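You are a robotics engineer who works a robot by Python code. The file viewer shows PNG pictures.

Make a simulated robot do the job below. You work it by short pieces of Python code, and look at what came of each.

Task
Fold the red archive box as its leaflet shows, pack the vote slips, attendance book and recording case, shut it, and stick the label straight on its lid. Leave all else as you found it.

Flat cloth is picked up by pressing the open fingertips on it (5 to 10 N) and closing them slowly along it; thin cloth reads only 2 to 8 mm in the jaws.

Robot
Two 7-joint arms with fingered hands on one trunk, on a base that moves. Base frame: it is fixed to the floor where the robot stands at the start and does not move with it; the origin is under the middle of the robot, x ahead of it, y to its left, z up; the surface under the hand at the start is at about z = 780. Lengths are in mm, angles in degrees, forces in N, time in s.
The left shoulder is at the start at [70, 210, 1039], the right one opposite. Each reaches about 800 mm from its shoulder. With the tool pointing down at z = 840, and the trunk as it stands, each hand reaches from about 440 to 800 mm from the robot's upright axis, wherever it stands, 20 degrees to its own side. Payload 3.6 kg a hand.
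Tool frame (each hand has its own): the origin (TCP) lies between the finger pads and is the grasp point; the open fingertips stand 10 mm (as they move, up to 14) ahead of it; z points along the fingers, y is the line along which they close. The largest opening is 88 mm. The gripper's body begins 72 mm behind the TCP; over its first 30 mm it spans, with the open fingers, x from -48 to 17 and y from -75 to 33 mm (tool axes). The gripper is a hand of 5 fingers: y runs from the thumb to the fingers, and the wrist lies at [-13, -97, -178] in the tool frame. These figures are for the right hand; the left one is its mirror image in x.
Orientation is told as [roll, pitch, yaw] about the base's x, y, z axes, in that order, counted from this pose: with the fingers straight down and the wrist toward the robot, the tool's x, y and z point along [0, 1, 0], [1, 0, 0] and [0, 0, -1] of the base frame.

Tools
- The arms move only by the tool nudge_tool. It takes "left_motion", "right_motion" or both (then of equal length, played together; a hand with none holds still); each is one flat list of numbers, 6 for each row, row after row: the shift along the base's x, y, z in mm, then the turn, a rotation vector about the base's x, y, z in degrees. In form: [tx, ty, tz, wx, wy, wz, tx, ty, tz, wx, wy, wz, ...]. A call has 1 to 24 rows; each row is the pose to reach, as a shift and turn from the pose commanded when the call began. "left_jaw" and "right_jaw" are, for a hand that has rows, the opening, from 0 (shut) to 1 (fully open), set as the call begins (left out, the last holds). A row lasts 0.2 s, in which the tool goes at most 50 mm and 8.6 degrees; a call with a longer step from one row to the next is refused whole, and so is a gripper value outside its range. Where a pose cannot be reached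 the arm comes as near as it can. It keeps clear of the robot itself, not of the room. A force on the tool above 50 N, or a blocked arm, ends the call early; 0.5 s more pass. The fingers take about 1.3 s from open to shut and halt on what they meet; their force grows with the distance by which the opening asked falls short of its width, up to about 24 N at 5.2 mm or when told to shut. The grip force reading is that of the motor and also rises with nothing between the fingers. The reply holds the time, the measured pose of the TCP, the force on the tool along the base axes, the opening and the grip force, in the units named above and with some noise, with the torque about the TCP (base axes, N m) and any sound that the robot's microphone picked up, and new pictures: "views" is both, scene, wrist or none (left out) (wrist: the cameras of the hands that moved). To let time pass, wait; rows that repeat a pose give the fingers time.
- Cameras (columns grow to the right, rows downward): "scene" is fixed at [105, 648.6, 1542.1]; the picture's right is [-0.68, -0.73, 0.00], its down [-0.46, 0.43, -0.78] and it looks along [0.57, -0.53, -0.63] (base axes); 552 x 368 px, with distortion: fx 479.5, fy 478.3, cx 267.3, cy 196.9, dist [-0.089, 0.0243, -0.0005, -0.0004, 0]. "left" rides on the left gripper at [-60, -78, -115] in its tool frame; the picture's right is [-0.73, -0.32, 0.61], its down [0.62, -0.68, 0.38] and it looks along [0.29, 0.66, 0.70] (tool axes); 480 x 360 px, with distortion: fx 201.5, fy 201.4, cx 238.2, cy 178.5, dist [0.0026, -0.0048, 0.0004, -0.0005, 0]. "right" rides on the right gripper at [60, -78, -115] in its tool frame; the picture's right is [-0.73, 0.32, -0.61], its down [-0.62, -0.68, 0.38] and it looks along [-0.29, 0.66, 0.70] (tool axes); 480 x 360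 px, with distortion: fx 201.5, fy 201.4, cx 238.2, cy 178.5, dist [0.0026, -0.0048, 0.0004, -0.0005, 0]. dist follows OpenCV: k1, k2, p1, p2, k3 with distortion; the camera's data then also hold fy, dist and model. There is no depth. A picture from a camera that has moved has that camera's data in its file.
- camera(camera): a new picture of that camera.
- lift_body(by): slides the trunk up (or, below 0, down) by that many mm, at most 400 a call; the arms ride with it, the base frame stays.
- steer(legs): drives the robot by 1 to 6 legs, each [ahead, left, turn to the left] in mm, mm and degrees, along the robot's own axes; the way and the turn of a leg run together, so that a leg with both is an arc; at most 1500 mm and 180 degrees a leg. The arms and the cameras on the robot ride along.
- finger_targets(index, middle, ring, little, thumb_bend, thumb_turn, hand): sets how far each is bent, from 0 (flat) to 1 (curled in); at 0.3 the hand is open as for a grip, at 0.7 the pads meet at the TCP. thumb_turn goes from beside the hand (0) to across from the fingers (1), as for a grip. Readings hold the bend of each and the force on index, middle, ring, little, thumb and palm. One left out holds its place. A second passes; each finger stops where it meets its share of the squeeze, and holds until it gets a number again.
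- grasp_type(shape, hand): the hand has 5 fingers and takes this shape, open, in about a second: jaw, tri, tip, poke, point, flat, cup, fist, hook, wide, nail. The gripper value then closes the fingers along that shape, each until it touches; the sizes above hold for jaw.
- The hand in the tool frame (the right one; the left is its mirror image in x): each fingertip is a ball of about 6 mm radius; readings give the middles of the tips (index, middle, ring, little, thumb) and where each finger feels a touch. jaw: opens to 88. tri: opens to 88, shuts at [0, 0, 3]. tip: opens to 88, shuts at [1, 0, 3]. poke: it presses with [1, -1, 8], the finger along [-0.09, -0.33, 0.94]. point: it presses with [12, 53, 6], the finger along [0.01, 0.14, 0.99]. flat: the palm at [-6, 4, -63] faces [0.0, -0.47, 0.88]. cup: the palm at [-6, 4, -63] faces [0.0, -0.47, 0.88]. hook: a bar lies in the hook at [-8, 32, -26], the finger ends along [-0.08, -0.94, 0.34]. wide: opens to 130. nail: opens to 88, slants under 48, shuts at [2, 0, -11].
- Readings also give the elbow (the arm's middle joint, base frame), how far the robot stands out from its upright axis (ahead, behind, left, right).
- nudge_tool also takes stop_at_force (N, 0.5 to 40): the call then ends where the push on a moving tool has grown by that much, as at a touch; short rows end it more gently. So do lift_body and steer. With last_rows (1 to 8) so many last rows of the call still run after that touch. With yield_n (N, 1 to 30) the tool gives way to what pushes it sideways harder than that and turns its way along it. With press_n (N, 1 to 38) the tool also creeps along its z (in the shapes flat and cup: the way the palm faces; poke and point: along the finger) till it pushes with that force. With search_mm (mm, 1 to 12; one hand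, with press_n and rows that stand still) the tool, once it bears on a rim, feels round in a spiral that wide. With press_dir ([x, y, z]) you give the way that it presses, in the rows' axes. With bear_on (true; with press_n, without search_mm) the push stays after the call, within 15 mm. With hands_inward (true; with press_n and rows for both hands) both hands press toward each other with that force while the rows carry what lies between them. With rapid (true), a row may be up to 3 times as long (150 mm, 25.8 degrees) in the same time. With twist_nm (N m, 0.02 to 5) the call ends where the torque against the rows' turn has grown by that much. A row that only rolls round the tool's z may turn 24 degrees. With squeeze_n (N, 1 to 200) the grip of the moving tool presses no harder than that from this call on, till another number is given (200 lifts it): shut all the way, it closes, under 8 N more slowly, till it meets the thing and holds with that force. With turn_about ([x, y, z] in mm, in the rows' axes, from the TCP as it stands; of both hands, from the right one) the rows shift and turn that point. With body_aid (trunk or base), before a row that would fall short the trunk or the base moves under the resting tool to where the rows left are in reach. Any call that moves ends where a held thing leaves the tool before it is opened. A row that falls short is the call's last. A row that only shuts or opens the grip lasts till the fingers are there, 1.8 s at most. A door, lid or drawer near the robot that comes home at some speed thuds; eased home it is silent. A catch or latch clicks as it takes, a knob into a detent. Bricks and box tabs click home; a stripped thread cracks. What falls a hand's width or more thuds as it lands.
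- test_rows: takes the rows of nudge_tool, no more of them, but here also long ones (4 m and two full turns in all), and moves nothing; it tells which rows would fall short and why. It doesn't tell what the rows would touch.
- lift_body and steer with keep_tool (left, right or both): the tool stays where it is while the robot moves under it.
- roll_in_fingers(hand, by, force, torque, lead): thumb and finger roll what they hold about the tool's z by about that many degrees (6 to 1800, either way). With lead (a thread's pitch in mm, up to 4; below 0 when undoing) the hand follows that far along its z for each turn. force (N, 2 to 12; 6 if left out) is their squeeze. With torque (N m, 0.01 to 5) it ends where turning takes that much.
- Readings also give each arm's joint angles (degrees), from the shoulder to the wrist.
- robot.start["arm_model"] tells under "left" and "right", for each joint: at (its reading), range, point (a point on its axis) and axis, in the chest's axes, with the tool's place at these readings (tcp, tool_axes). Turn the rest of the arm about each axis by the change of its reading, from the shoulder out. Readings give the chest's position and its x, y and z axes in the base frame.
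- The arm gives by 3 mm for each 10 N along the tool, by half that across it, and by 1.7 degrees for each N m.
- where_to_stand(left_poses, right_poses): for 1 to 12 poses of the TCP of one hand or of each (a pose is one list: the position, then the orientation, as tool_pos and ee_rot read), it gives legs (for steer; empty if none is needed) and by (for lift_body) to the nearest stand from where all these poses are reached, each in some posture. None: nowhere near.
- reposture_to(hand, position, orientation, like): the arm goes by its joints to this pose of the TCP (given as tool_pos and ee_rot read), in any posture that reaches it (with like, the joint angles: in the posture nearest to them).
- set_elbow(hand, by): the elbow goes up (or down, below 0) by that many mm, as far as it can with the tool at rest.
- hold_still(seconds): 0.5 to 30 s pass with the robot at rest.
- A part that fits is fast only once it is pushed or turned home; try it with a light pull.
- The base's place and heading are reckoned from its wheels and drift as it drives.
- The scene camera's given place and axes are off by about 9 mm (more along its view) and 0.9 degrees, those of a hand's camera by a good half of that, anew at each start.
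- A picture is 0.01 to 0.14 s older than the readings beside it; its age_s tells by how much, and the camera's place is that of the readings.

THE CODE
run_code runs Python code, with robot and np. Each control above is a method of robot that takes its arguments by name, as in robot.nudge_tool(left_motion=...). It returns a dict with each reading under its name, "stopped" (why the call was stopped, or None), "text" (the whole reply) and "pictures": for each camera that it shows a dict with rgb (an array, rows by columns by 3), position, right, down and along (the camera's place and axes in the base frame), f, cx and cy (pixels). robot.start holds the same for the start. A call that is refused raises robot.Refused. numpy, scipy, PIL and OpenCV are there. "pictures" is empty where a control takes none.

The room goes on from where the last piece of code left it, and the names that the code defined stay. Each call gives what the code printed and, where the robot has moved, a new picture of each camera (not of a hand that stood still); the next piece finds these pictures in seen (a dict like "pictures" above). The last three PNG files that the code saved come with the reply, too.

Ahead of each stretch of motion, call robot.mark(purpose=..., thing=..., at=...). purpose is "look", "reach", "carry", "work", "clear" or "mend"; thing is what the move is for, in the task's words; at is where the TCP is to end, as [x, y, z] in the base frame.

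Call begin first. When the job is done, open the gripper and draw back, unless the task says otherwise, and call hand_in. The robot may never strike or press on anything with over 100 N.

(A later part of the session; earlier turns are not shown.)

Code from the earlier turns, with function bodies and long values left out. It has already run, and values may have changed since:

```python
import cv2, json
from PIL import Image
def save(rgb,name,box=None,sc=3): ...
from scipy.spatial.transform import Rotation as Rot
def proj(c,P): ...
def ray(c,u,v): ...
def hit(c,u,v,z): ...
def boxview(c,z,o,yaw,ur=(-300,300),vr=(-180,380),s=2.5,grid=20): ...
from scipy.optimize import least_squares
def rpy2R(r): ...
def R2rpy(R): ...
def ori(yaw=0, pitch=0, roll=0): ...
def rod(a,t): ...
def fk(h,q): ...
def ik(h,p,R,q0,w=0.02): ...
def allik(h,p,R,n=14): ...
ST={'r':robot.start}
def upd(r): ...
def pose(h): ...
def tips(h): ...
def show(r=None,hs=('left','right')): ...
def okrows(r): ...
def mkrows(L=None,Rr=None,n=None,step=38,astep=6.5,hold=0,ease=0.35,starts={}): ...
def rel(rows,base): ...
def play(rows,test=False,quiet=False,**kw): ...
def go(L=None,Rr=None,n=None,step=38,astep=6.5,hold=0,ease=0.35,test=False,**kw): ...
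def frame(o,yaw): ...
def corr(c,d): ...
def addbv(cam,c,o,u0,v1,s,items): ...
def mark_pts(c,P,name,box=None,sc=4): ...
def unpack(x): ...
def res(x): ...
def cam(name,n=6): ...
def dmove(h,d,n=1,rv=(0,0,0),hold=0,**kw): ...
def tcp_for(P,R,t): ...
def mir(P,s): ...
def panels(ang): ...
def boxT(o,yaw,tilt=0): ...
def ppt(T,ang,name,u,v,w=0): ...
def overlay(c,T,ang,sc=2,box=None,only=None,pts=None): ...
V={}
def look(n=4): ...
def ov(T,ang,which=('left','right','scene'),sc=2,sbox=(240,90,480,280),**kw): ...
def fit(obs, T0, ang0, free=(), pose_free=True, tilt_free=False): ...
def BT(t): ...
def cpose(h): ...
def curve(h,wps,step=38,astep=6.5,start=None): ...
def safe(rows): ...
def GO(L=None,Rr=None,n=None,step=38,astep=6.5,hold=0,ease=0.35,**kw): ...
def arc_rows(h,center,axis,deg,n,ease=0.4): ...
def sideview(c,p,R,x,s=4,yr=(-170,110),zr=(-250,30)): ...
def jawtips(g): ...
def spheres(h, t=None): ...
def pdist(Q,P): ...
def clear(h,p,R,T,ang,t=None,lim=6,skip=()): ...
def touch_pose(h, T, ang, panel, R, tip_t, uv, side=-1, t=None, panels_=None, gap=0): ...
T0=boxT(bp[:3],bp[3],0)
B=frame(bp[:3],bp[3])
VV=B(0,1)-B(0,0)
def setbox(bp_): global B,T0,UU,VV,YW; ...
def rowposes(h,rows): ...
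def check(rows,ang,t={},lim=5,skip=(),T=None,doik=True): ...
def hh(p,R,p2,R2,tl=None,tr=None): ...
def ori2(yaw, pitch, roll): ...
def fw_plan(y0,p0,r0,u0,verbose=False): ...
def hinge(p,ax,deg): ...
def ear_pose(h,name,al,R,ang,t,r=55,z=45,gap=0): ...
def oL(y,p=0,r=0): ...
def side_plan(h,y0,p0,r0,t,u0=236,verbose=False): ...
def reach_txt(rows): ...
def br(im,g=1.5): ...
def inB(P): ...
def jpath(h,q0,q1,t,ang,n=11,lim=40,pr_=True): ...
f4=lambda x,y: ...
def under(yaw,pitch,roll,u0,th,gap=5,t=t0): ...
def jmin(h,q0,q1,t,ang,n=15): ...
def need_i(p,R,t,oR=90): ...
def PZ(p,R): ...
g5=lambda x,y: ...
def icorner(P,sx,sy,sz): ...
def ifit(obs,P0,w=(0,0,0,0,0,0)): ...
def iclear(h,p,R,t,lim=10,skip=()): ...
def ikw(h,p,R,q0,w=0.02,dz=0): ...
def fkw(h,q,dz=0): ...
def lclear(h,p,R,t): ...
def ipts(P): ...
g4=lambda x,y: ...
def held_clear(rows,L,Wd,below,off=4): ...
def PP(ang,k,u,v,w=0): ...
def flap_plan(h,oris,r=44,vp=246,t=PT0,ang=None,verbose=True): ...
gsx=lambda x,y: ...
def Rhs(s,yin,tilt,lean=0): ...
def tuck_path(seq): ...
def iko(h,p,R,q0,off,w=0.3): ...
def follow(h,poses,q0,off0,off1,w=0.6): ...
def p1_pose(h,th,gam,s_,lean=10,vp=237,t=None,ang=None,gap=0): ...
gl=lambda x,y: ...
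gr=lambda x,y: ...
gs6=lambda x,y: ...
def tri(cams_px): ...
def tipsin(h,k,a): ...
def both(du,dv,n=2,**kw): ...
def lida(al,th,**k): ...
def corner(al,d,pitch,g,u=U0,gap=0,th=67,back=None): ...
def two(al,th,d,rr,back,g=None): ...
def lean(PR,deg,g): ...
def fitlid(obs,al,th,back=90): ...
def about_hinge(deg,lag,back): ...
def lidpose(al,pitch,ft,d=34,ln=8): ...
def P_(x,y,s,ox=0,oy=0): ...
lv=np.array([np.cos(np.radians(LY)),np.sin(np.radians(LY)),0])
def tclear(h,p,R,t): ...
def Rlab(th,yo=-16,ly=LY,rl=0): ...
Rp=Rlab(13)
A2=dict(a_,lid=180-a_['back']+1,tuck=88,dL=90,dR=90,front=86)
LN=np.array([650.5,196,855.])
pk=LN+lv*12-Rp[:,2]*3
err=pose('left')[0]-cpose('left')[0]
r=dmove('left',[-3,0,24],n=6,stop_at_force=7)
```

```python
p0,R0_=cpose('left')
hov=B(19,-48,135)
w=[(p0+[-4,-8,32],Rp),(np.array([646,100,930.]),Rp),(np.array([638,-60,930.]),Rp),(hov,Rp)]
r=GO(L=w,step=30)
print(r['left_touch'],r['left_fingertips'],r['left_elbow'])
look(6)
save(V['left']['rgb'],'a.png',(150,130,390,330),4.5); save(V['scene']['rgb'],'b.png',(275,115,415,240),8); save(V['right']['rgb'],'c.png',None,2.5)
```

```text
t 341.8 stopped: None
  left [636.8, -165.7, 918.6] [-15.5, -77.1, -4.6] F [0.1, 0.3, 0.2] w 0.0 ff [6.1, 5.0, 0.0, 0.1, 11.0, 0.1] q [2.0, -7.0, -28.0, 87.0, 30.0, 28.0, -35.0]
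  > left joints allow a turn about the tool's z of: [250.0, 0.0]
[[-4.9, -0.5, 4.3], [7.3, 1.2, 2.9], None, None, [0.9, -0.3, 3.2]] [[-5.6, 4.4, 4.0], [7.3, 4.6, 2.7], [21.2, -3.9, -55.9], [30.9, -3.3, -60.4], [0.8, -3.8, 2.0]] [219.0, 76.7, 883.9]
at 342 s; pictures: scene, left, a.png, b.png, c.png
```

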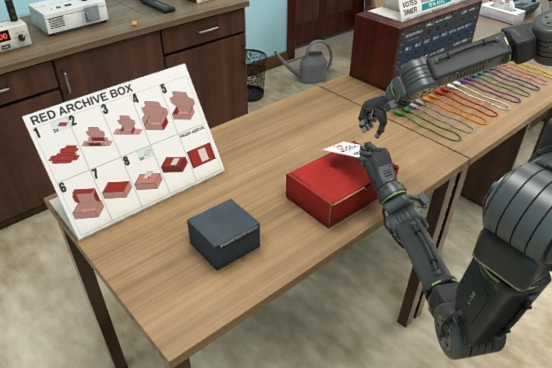

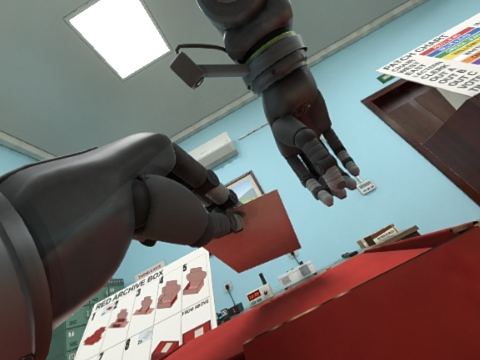

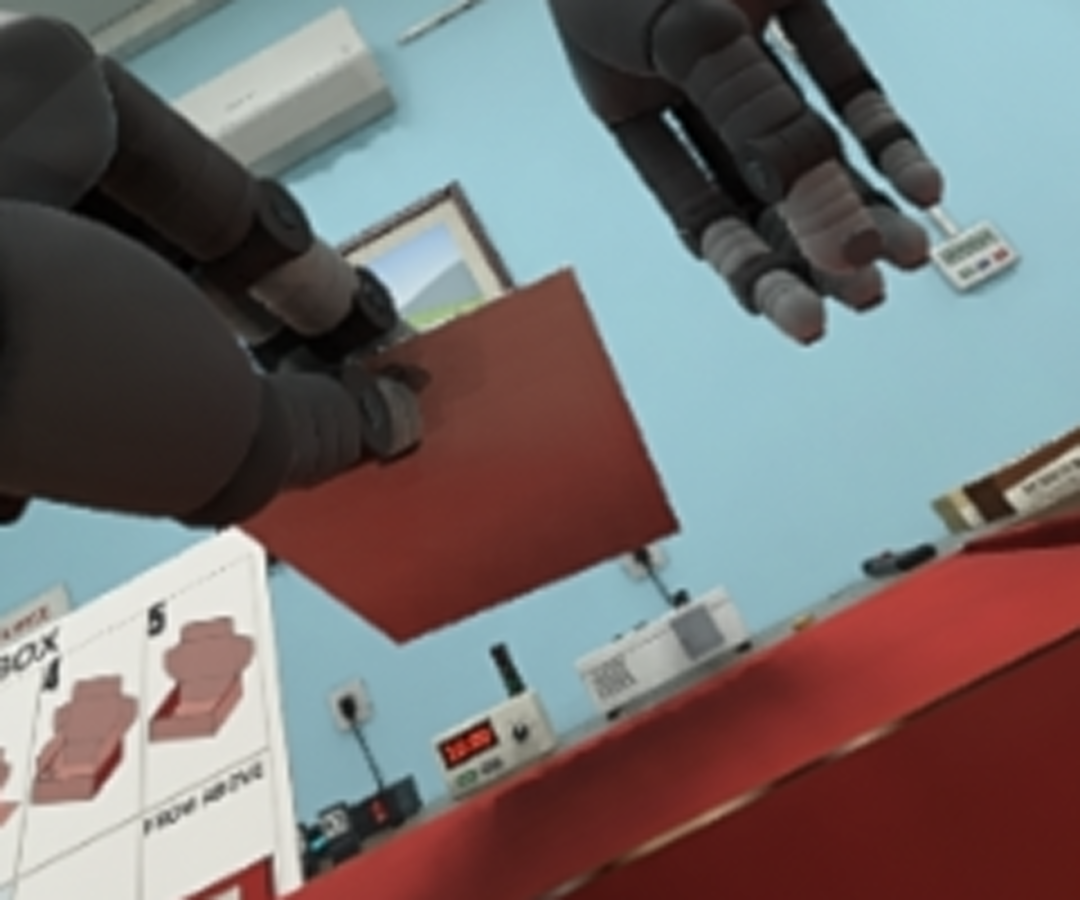

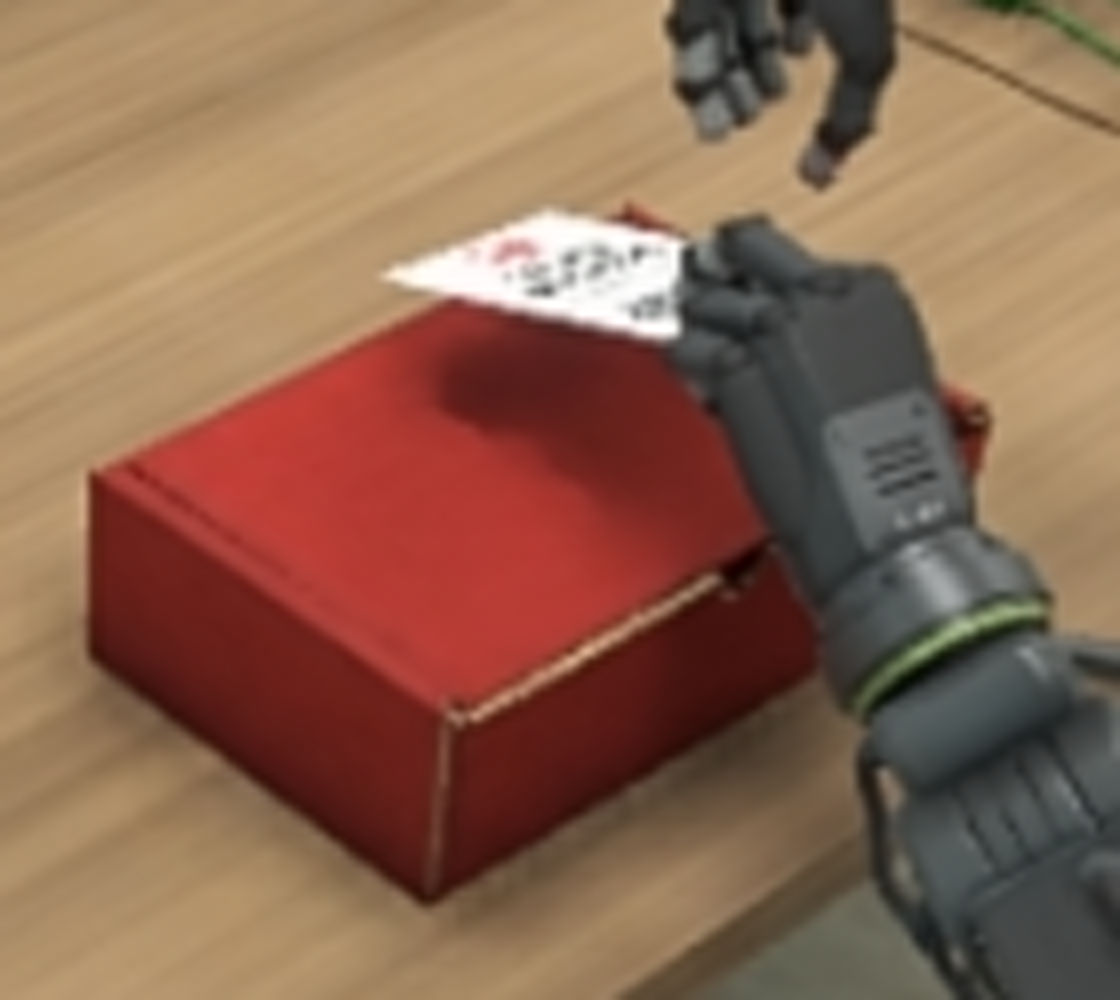

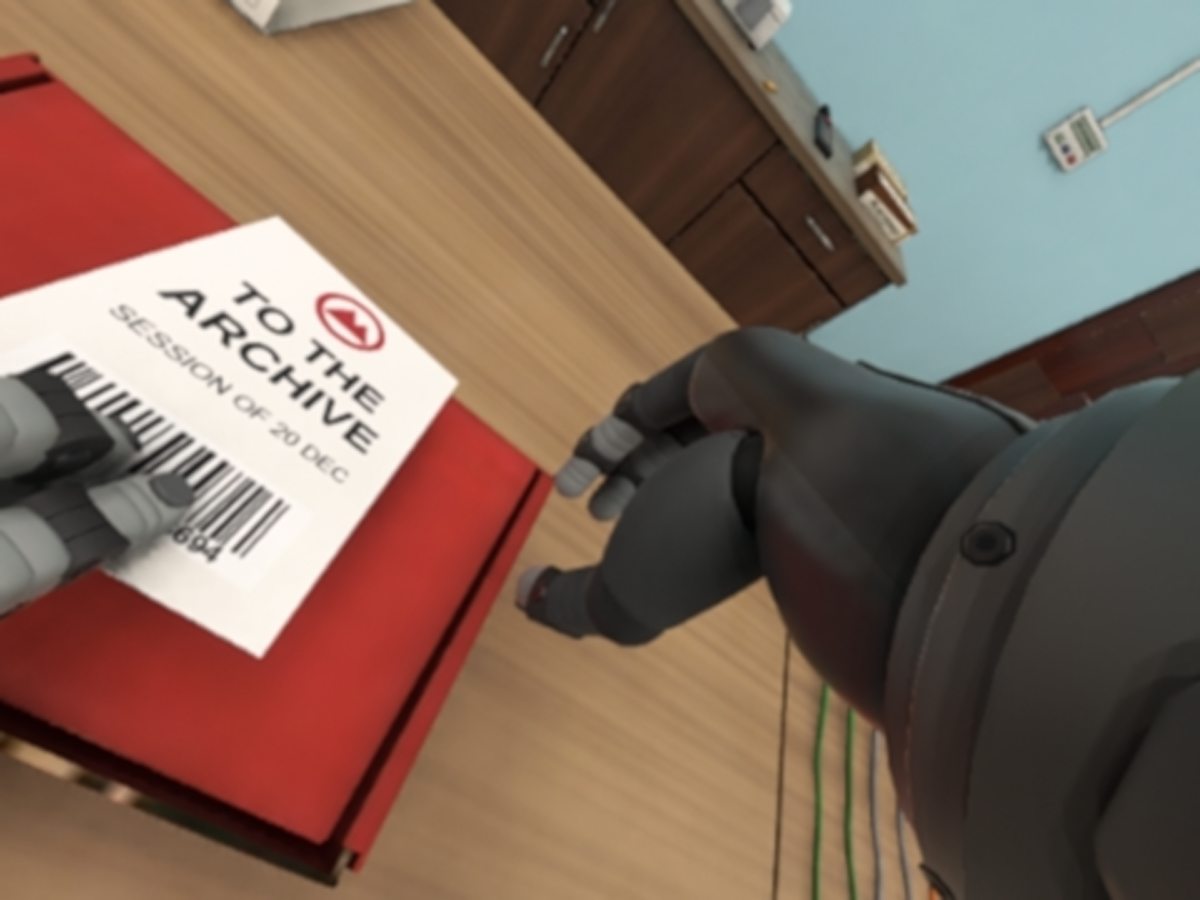

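```python
look(10)
from scipy.ndimage import map_coordinates
def edgepts(c,pa,pb,chan,half=3.5,n=24,trim=(0.1,0.9),sign=0):
    # pa,pb: rough pixel ends; chan: weights on rgb
    im=(np.asarray(c['rgb'],float)@np.array(chan,float)); pa=np.array(pa,float); pb=np.array(pb,float)
    d=(pb-pa)/np.linalg.norm(pb-pa); nr=np.array([-d[1],d[0]]); out=[]
    s=np.arange(-half,half+.01,0.1)
    for t in np.linspace(*trim,n):
        m=pa+(pb-pa)*t
        pr=np.mean([map_coordinates(im,[(m+d*k)[1]+s*nr[1],(m+d*k)[0]+s*nr[0]],order=3,mode='nearest') for k in (-1,0,1)],0)
        g=np.gradient(pr); g=np.abs(g) if sign==0 else g*sign
        i=g.argmax(); w=np.clip(g-0.5*g[i],0,None)*(np.abs(s-s[i])<1.6)
        out.append(m+nr*(w@s)/w.sum())
    return np.array(out)
def unp(c,pts):
    D=np.array([np.array(ray(c,*p)).ravel() for p in pts]); return D/np.linalg.norm(D,axis=1)[:,None]
def lres(c,D,A,Bp):
    o=np.array(c['position']); n=np.cross(A-o,Bp-o); n/=np.linalg.norm(n); return (D@n)*c['f']
Rc,Lc,Sc=V['right'],V['left'],V['scene']
q=lambda x,y:P_(x,y,2.5); ql=lambda x,y:P_(x,y,4.5,150,130); qs=lambda x,y:P_(x,y,8,275,115)
G=(0,1,1)
LE=[('far',Rc,edgepts(Rc,q(277,215),q(460,382),(0,0,1))),('right',Rc,edgepts(Rc,q(460,382),q(262,659),G)),('left',Rc,edgepts(Rc,q(0,298),q(277,215),G,trim=(.05,.8))),('near',Rc,edgepts(Rc,q(110,572),q(262,659),G,trim=(.2,.9))),
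    ('far',Lc,edgepts(Lc,ql(402,645),ql(681,530),G,trim=(.08,.7))),('right',Lc,edgepts(Lc,ql(571,266),ql(681,530),G)),('left',Lc,edgepts(Lc,ql(270,550),ql(402,645),G,trim=(.2,.9),n=12)),('near',Lc,edgepts(Lc,ql(420,333),ql(571,266),G,trim=(.05,.95),n=12)),
    ('far',Sc,edgepts(Sc,qs(378,279),qs(548,207),(0,0,1),n=12,half=2.5,trim=(.2,.9))),('left',Sc,edgepts(Sc,qs(378,279),qs(675,342),(0,0,1),n=16,half=2,trim=(.15,.9))),('right',Sc,edgepts(Sc,qs(548,207),qs(685,242),(0,0,1),n=8,half=2,trim=(.15,.85)))]
def labT(x): return x[:3],(Rot.from_euler('z',x[3],degrees=True)*Rot.from_euler('y',x[4],degrees=True)*Rot.from_euler('x',x[5],degrees=True)).as_matrix()
def labC(x,w=76.2,l=115):
    c,R=labT(x); f=lambda a,b:c+R@[a*l/2,b*w/2,0]
    return dict(fl=f(1,1),fr=f(1,-1),nl=f(-1,1),nr=f(-1,-1))
EN=dict(far=('fl','fr'),near=('nl','nr'),left=('fl','nl'),right=('fr','nr'))
def fitlab(LE,x0,wl=None,extra=None):
    DD=[(k,c,unp(c,p)) for k,c,p in LE]
    def f(x):
        C=labC(x[:6],*(wl or x[6:8])); r=np.concatenate([lres(c,D,C[EN[k][0]],C[EN[k][1]]) for k,c,D in DD])
        return np.r_[r,extra(x)] if extra else r
    s=least_squares(f,np.r_[x0,[] if wl else [76,115]],loss='soft_l1',f_scale=.5); x=s.x
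    C=labC(x[:6],*(wl or x[6:8]))
    print(x.round(2),[(k,round(float(np.median(lres(c,D,C[EN[k][0]],C[EN[k][1]]))),1)) for k,c,D in DD]); return x
x0=np.array([685,-169,907,-5,13,0.])
xa=fitlab(LE,x0); xr=fitlab(LE[:4],x0,(76.2,115)); xl=fitlab(LE[4:8],x0,(76.2,115)); xrl=fitlab(LE[:8],x0)
def drawpts(c,pts,name,box,sc):
    im=np.asarray(c['rgb'])[box[1]:box[3],box[0]:box[2]].astype(np.uint8); im=cv2.resize(im,None,fx=sc,fy=sc,interpolation=cv2.INTER_CUBIC)
    for p in pts: cv2.circle(im,(int(round((p[0]-box[0]+.5)*sc)),int(round((p[1]-box[1]+.5)*sc))),2,(0,255,0),-1)
    Image.fromarray(im).save(name)
drawpts(Rc,np.vstack([p for k,c,p in LE if c is Rc]),'a.png',(0,0,260,360),3.5)
```

```text
[ 684.3  -170.41  908.64   -2.21   16.78    4.03   74.41  111.21] [('far', -0.2), ('right', -0.5), ('left', -0.1), ('near', -0.0), ('far', -0.0), ('right', -0.9), ('left', 0.0), ('near', -0.0), ('far', 0.6), ('left', 2.0), ('right', 1.8)]
[ 686.69 -170.26  904.9    -2.15   17.19    5.87] [('far', 0.0), ('right', -0.0), ('left', 0.0), ('near', -0.0)]
[ 688.   -169.19  909.5    -2.71   16.67    5.52] [('far', -0.0), ('right', 0.0), ('left', -0.0), ('near', -0.0)]
[ 684.37 -170.51  908.75   -2.17   16.8     4.29   74.27  111.34] [('far', -0.0), ('right', -0.4), ('left', -0.1), ('near', 0.0), ('far', 0.0), ('right', -0.9), ('left', -0.3), ('near', 0.0)]
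at 342 s; pictures: a.png
```

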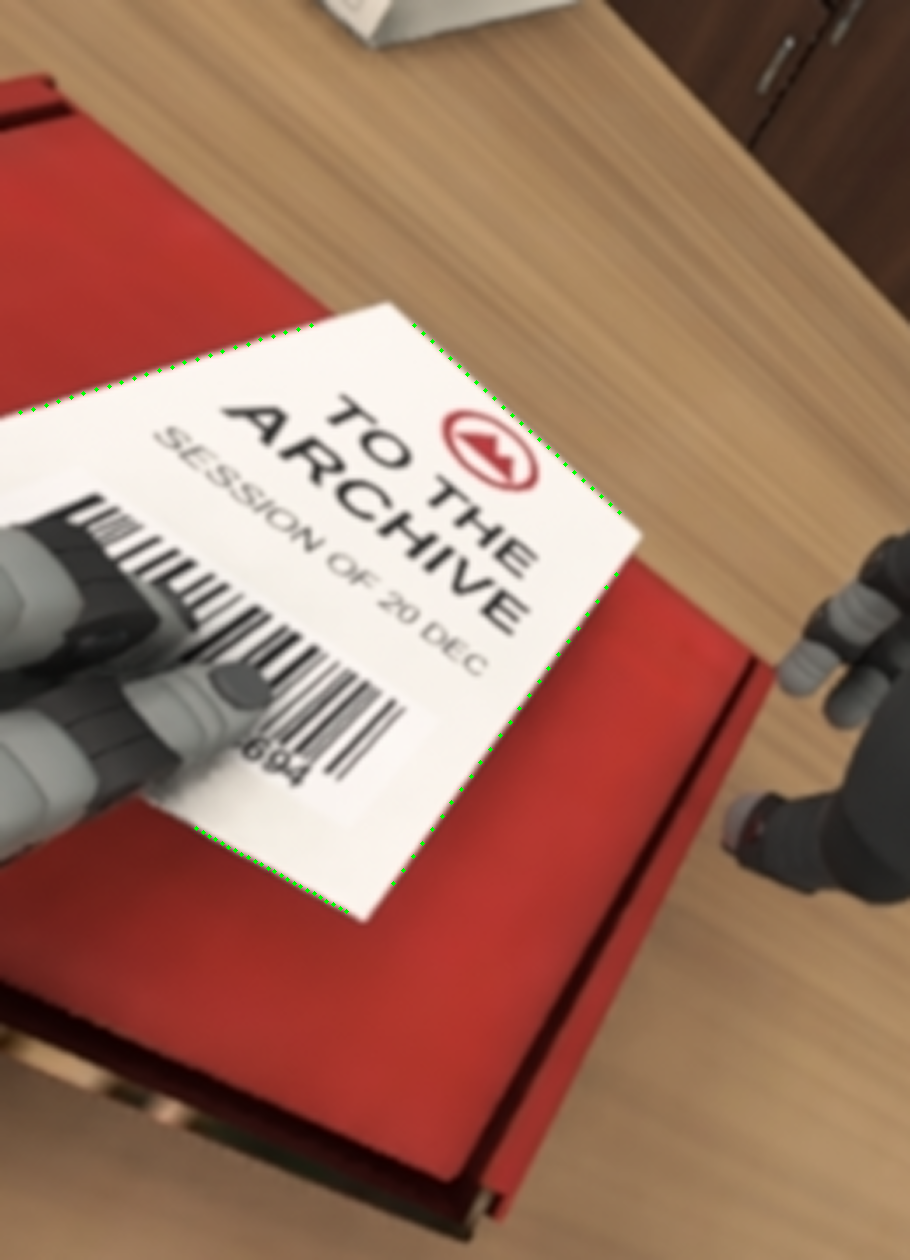

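```python
q3=lambda x,y:P_(x,y,3.5)
RG=(1,-1,0); Rr_=(1,0,0)
BE={'back1':edgepts(Rc,q3(75,112),q3(325,310),RG,half=3),'back2':edgepts(Rc,q3(640,560),q3(750,652),RG,half=3,n=10),
    'right':edgepts(Rc,q3(752,658),q3(457,1178),Rr_,half=1.8,sign=1),'front':edgepts(Rc,q3(0,975),q3(452,1182),Rr_,half=3),
    'left':edgepts(Rc,q3(0,133),q3(68,113),Rr_,half=2,n=6,sign=1),'wallR':edgepts(Rc,q3(774,678),q3(507,1218),RG,half=3,trim=(.12,.9))}
drawpts(Rc,np.vstack(list(BE.values())),'a.png',(0,0,260,360),3.5)
for z in (854.5,):
  for k,p in BE.items():
    X=np.array([hit(Rc,*a,z+(3.5 if k=='wallR' else 0)) for a in p]); Q=inB(X)
    if k.startswith(('back','front')): a=np.polyfit(Q[:,0],Q[:,1],1); print(k,'v',Q[:,1].mean().round(1),'at u',Q[:,0].mean().round(),'slope',np.degrees(a[0]).round(2))
    else: a=np.polyfit(Q[:,1],Q[:,0],1); print(k,'u',Q[:,0].mean().round(1),'at v',Q[:,1].mean().round(),'slope',-np.degrees(a[0]).round(2))
print('label in B',{k:inB(v)[0].round(1).tolist() for k,v in labC(xa[:6],*xa[6:]).items()})
```

```text
back1 v 72.7 at u -78.0 slope -0.33
back2 v 72.0 at u 83.0 slope -0.1
right u 107.0 at v -17.0 slope -0.33
front v -75.5 at u 62.0 slope -0.06
left u -109.0 at v 61.0 slope 0.79
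wallR u 117.7 at v -21.0 slope 0.45
label in B {'fl': [-18.6, 52.2, 112.8], 'fr': [55.6, 53.1, 107.8], 'nl': [-15.1, -54.2, 144.9], 'nr': [59.1, -53.3, 139.9]}
at 342 s; pictures: a.png
```

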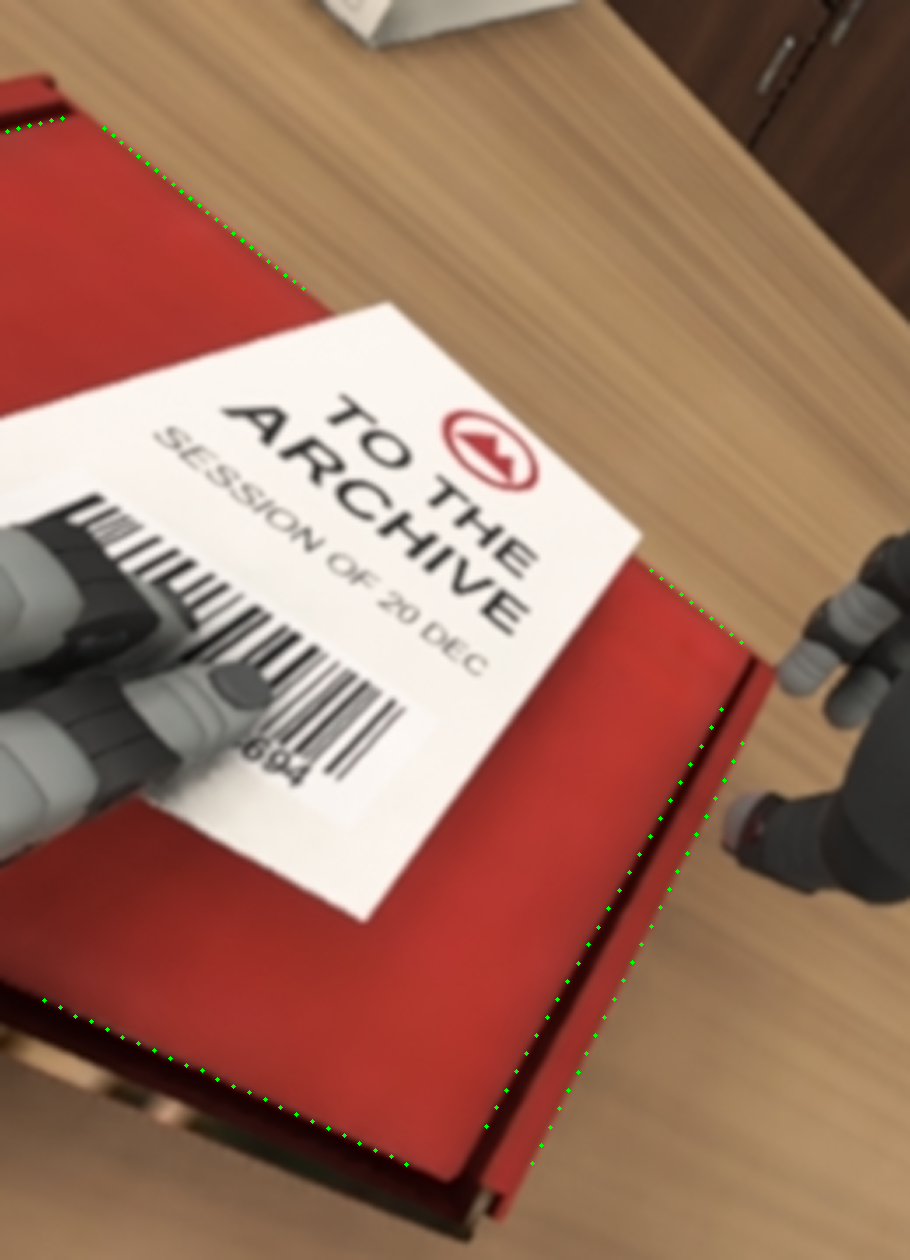

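```python
pL,RL=pose('left'); Ssp,Nn=spheres('left'); W=pL+Ssp[:,:3]@RL.T
box=(60,120,330,300); sc=4
im=cv2.resize(np.asarray(Lc['rgb'])[box[1]:box[3],box[0]:box[2]].astype(np.uint8),None,fx=sc,fy=sc,interpolation=cv2.INTER_CUBIC); im=np.clip(im.astype(float)*1.5,0,255).astype(np.uint8)
for w_,s_,n_ in zip(W,Ssp[:,3],Nn):
    if n_[0]=='t':
        d=w_-Lc['position']; d/=np.linalg.norm(d); e1=np.cross(d,[0,0,1]); e1/=np.linalg.norm(e1); e2=np.cross(d,e1)
        pts=proj(Lc,[w_+s_*(np.cos(a)*e1+np.sin(a)*e2) for a in np.linspace(0,6.28,24)])
        cv2.polylines(im,[((pts-box[:2]+.5)*sc).astype(np.int32)],True,(0,255,0),1)
Image.fromarray(im).save('a.png')
c_,Rl=labT(xa[:6]); print('label in tool',(RL.T@(c_-pL)).round(1),(RL.T@Rl).round(3)); print('TCP in label',(Rl.T@(pL-c_)).round(1),'tips',((tips('left')-c_)@Rl).round(1))
```

```text
label in tool [12.2  0.9 47.2] [[ 0.305  0.952 -0.037]
 [-0.068  0.061  0.996]
 [ 0.95  -0.301  0.083]]
TCP in label [-48.5   2.6  -4.4] tips [[-46.7  -3.7   0.5]
 [-44.    9.    0.1]
 [-94.9  39.3 -13.7]
 [-96.2  50.  -13.9]
 [-46.1   2.5  -8.1]]
at 342 s; pictures: a.png
```

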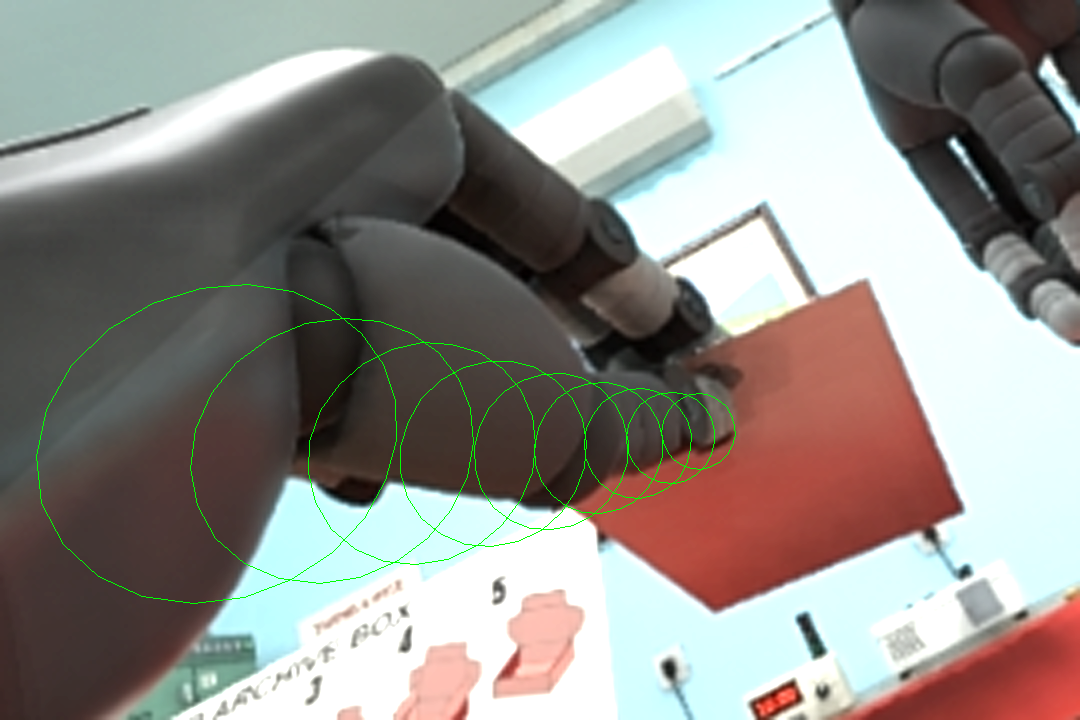

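```python
pL,RL=pose('left'); pLc,RLc=cpose('left')
xuse=np.r_[xr[:3],-2.2,17.0,5.5]
c_,Rl=labT(xuse); cT=RLc.T@(c_-pLc); RT=RLc.T@Rl
LIDY=-4.35
def toolfor(F,th,yaw=LIDY,roll=0):
    _,Rt=labT(np.r_[0,0,0,yaw,th,roll]); c=F-Rt[:,0]*57.5; R=Rt@RT.T; return c-R@cT,R
F0=B(18,56.5,73.5)
p1,R1=toolfor(F0+[0,0,6],16); print(p1.round(1),inB(p1).round(1),R2rpy(R1))
tl=np.array(ST['r']['left_fingertips'])*[-1,1,1]
A2['lid']=180-A2['back']+0.5
for dz in (0,-6,-13): print(dz,clear('left',p1+[0,0,dz],R1,T0,A2,tl,14),tclear('left',p1+[0,0,dz],R1,tl))
rows=mkrows([(p1,R1),(p1+[3,0,-13],R1),(p1+[-50,10,-5],R1)],None); play(rows,test=True)
```

```text
[ 636.3 -161.8  890.2] [[ 15.1 -49.1 107.9]] [-39.75763632 -77.14932229  18.4783866 ]
0 [] ('ring', 45)
-6 ['front:t+10@(8,-169,2)', 'lid:t+12@(8,298,-23)', 'tuck:t+12@(8,273,-6)'] ('ring', 40)
-13 ['front:t+4@(8,-162,2)', 'lid:t+5@(8,298,-16)', 'tuck:t+5@(8,280,-6)'] ('ring', 33)
3 rows; every row is in reach
left fingertips at the last pose, as now bent (base frame): [[589.0, -160.0, 890.0], [594.0, -147.0, 889.0], [543.0, -114.0, 888.0], [542.0, -103.0, 888.0], [588.0, -154.0, 881.0]]
at 342 s; pictures: scene
```

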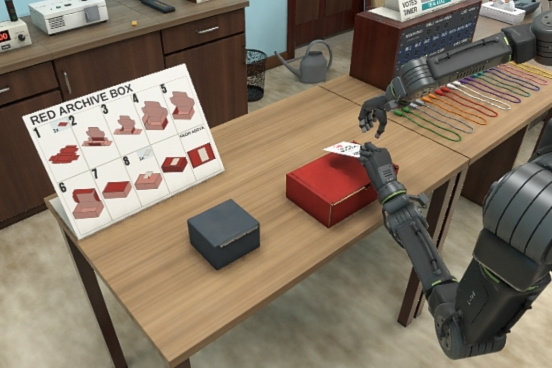

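```python
robot.mark(purpose='carry',thing='label',at=p1.round().tolist())
r=GO(L=[(p1,R1)],n=5)
look(10)
Rc,Lc,Sc=V['right'],V['left'],V['scene']
def autoLE(c,x,which,chan,half=3.5,wl=(76.2,115)):
    C=labC(x,*wl); out=[]
    for k,(t0,t1) in which.items():
        A,Bp=C[EN[k][0]],C[EN[k][1]]; pa,pb=proj(c,[A+(Bp-A)*t0,A+(Bp-A)*t1])
        out.append((k,c,edgepts(c,pa,pb,chan,half=half,trim=(0,1),n=16)))
    return out
xp=np.r_[(F0+[0,0,6])-labT(np.r_[0,0,0,LIDY,16,0])[1][:,0]*57.5,LIDY,16,0]
LE=autoLE(Rc,xp,dict(far=(.1,.9),right=(.08,.92),left=(.05,.75),near=(.7,.95)),(0,1,1),half=5)
print(xp.round(1)); x1=fitlab(LE,xp,(76.2,115))
print('label in B',{k:inB(v)[0].round(1).tolist() for k,v in labC(x1).items()})
drawpts(Rc,np.vstack([p for k,c,p in LE]),'a.png',(0,0,260,360),3.5)
save(Lc['rgb'],'b.png',(150,130,390,330),4.5); save(Sc['rgb'],'c.png',(275,115,415,240),8)
```

```text
t 343.2 stopped: None
  left [636.5, -163.1, 889.7] [-39.1, -77.2, 17.8] F [-0.2, -0.3, -1.4] w 0.0 ff [6.1, 5.0, 0.1, 0.0, 11.1, 0.0] q [6.0, -2.0, -34.0, 78.0, 37.0, 40.0, -32.0]
  > left joints allow a turn about the tool's z of: [240.0, -10.0]
[ 686.3 -168.1  877.6   -4.4   16.     0. ]
[ 6.8704e+02 -1.6848e+02  8.7682e+02 -4.2600e+00  1.6720e+01  7.5000e-01] [('far', 0.0), ('right', -0.0), ('left', 0.0), ('near', -0.0)]
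label in B {'fl': [-19.8, 57.3, 78.5], 'fr': [56.4, 56.8, 77.5], 'nl': [-20.2, -52.8, 111.5], 'nr': [56.0, -53.3, 110.6]}
at 343 s; pictures: scene, left, a.png, b.png, c.png
```

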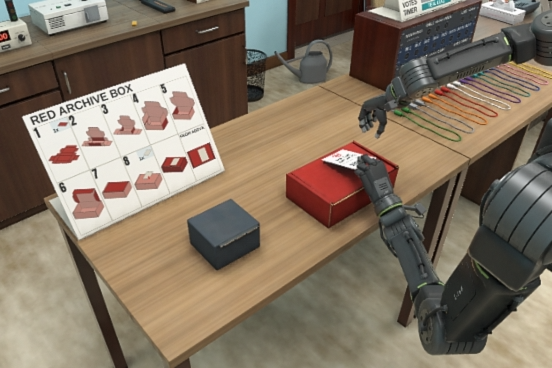

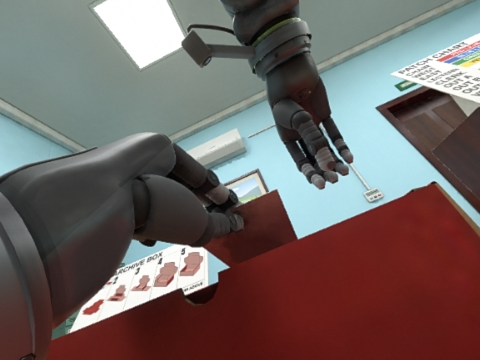

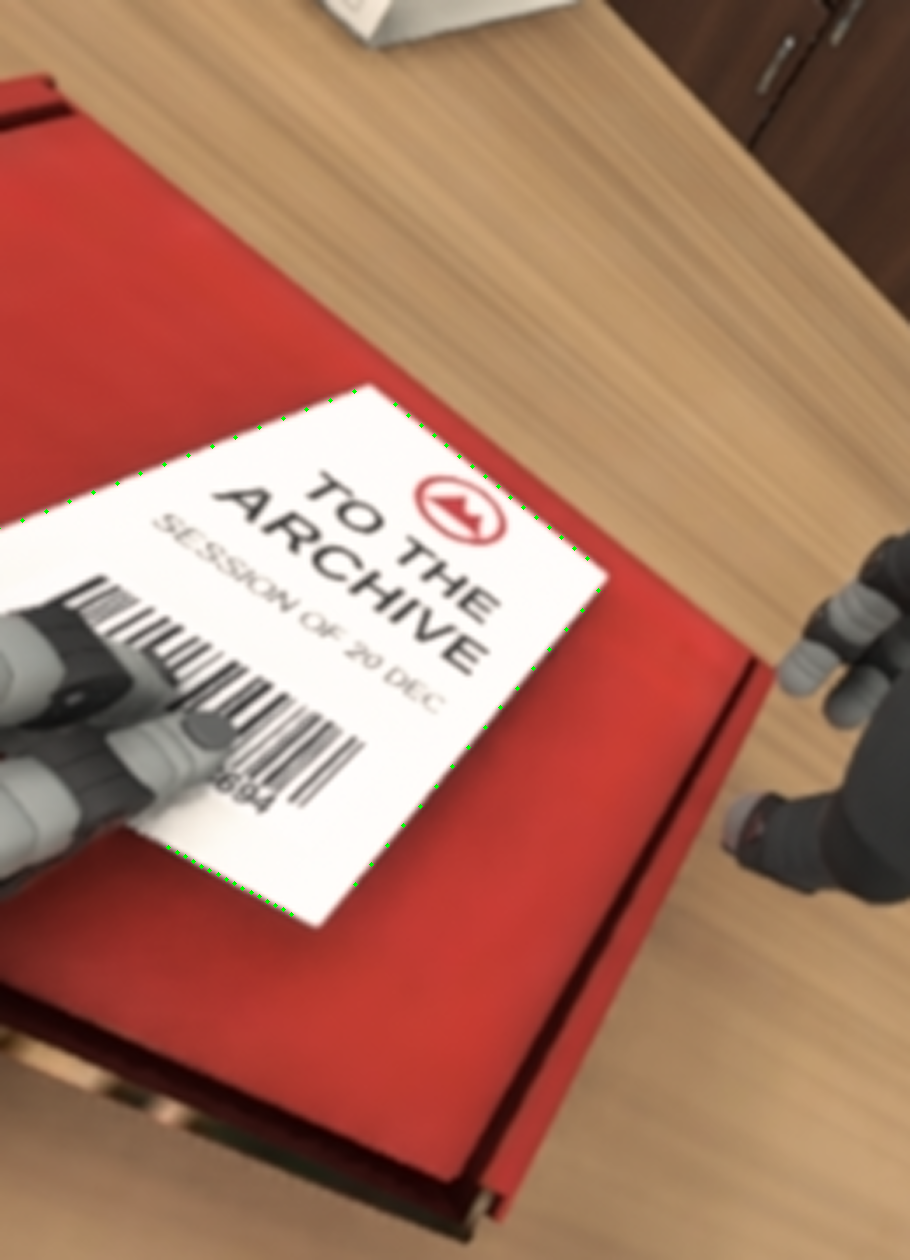

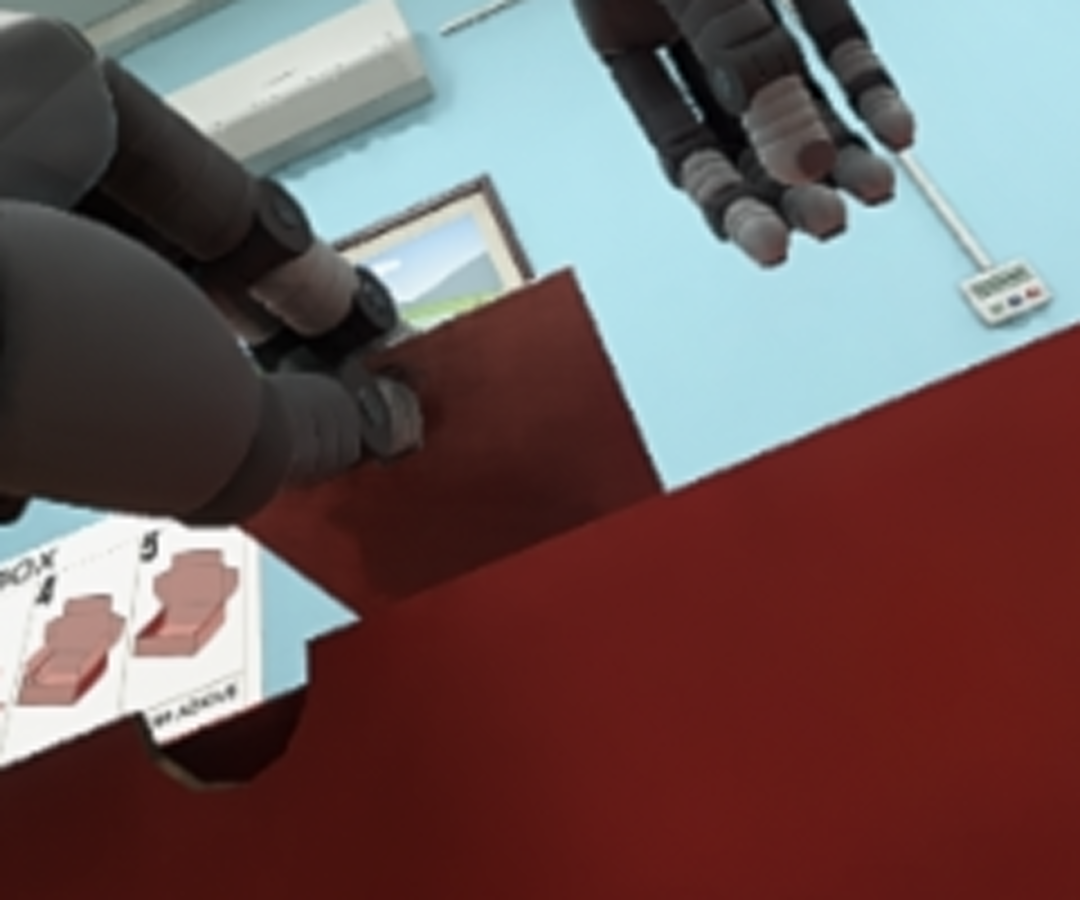

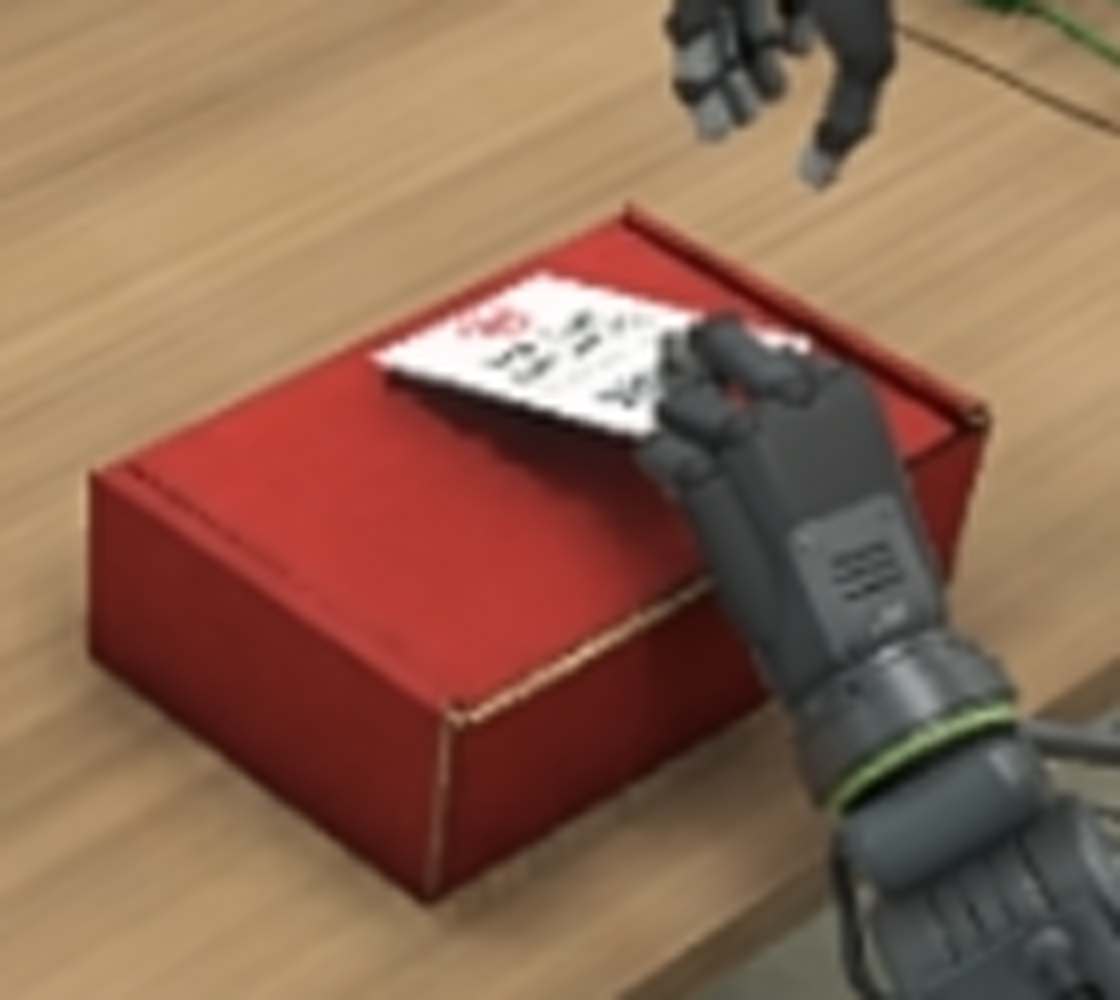

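```python
for px in (P_(310,640,4.5,150,130),P_(663,493,4.5,150,130)):
    d=np.array(ray(Lc,*px)).ravel(); c0=np.array(Lc['position']); t=((B(0,-84,0)-c0)@VV)/(d@VV); print('wall top',inB(c0+d*t).round(1))
d=-VV*2.2+[0,0,-10.5]
robot.mark(purpose='carry',thing='label',at=(cpose('left')[0]+d).round().tolist())
r=dmove('left',d,n=5,stop_at_force=3)
look(10)
Rc,Lc,Sc=V['right'],V['left'],V['scene']
xp=np.r_[F0-labT(np.r_[0,0,0,LIDY,13.5,0])[1][:,0]*57.5,LIDY,13.5,0]
LE=autoLE(Rc,xp,dict(far=(.1,.9),right=(.08,.92),left=(.05,.75),near=(.7,.95)),(0,1,1),half=5)
print(xp.round(1)); x1=fitlab(LE,xp,(76.2,115))
print('label in B',{k:inB(v)[0].round(1).tolist() for k,v in labC(x1).items()})
drawpts(Rc,np.vstack([p for k,c,p in LE]),'a.png',(0,0,260,360),3.5)
save(Lc['rgb'],'b.png',(150,130,390,330),4.5); save(Sc['rgb'],'c.png',(275,115,415,240),8)
print(r['left_fingertips'],r['left_touch'])
```

```text
wall top [[ 10.4 -84.   73.9]]
wall top [[ 51.1 -84.   73.9]]
t 344.6 stopped: None
  left [634.5, -162.9, 880.1] [-39.1, -77.2, 17.6] F [0.8, 0.3, 0.7] w 0.0 ff [6.0, 5.1, 0.0, 0.1, 11.1, 0.0] q [6.0, -2.0, -35.0, 76.0, 37.0, 42.0, -30.0]
  > left joints allow a turn about the tool's z of: [240.0, -20.0]
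[ 685.6 -168.   869.2   -4.4   13.5    0. ]
[ 6.8537e+02 -1.6841e+02  8.6814e+02 -4.5600e+00  1.4260e+01  5.9000e-01] [('far', 0.0), ('right', -0.0), ('left', 0.0), ('near', -0.0)]
label in B {'fl': [-19.5, 56.5, 72.1], 'fr': [56.7, 55.7, 71.3], 'nl': [-20.4, -55.0, 100.4], 'nr': [55.8, -55.8, 99.6]}
[[-5.6, 4.4, 4.0], [7.3, 4.6, 2.7], [21.2, -3.9, -55.9], [30.9, -3.3, -60.4], [0.8, -3.8, 2.0]] [[-4.8, 0.2, 3.7], [7.9, 0.9, 3.1], None, None, [1.6, 0.8, 1.0]]
at 345 s; pictures: scene, left, a.png, b.png, c.png
```

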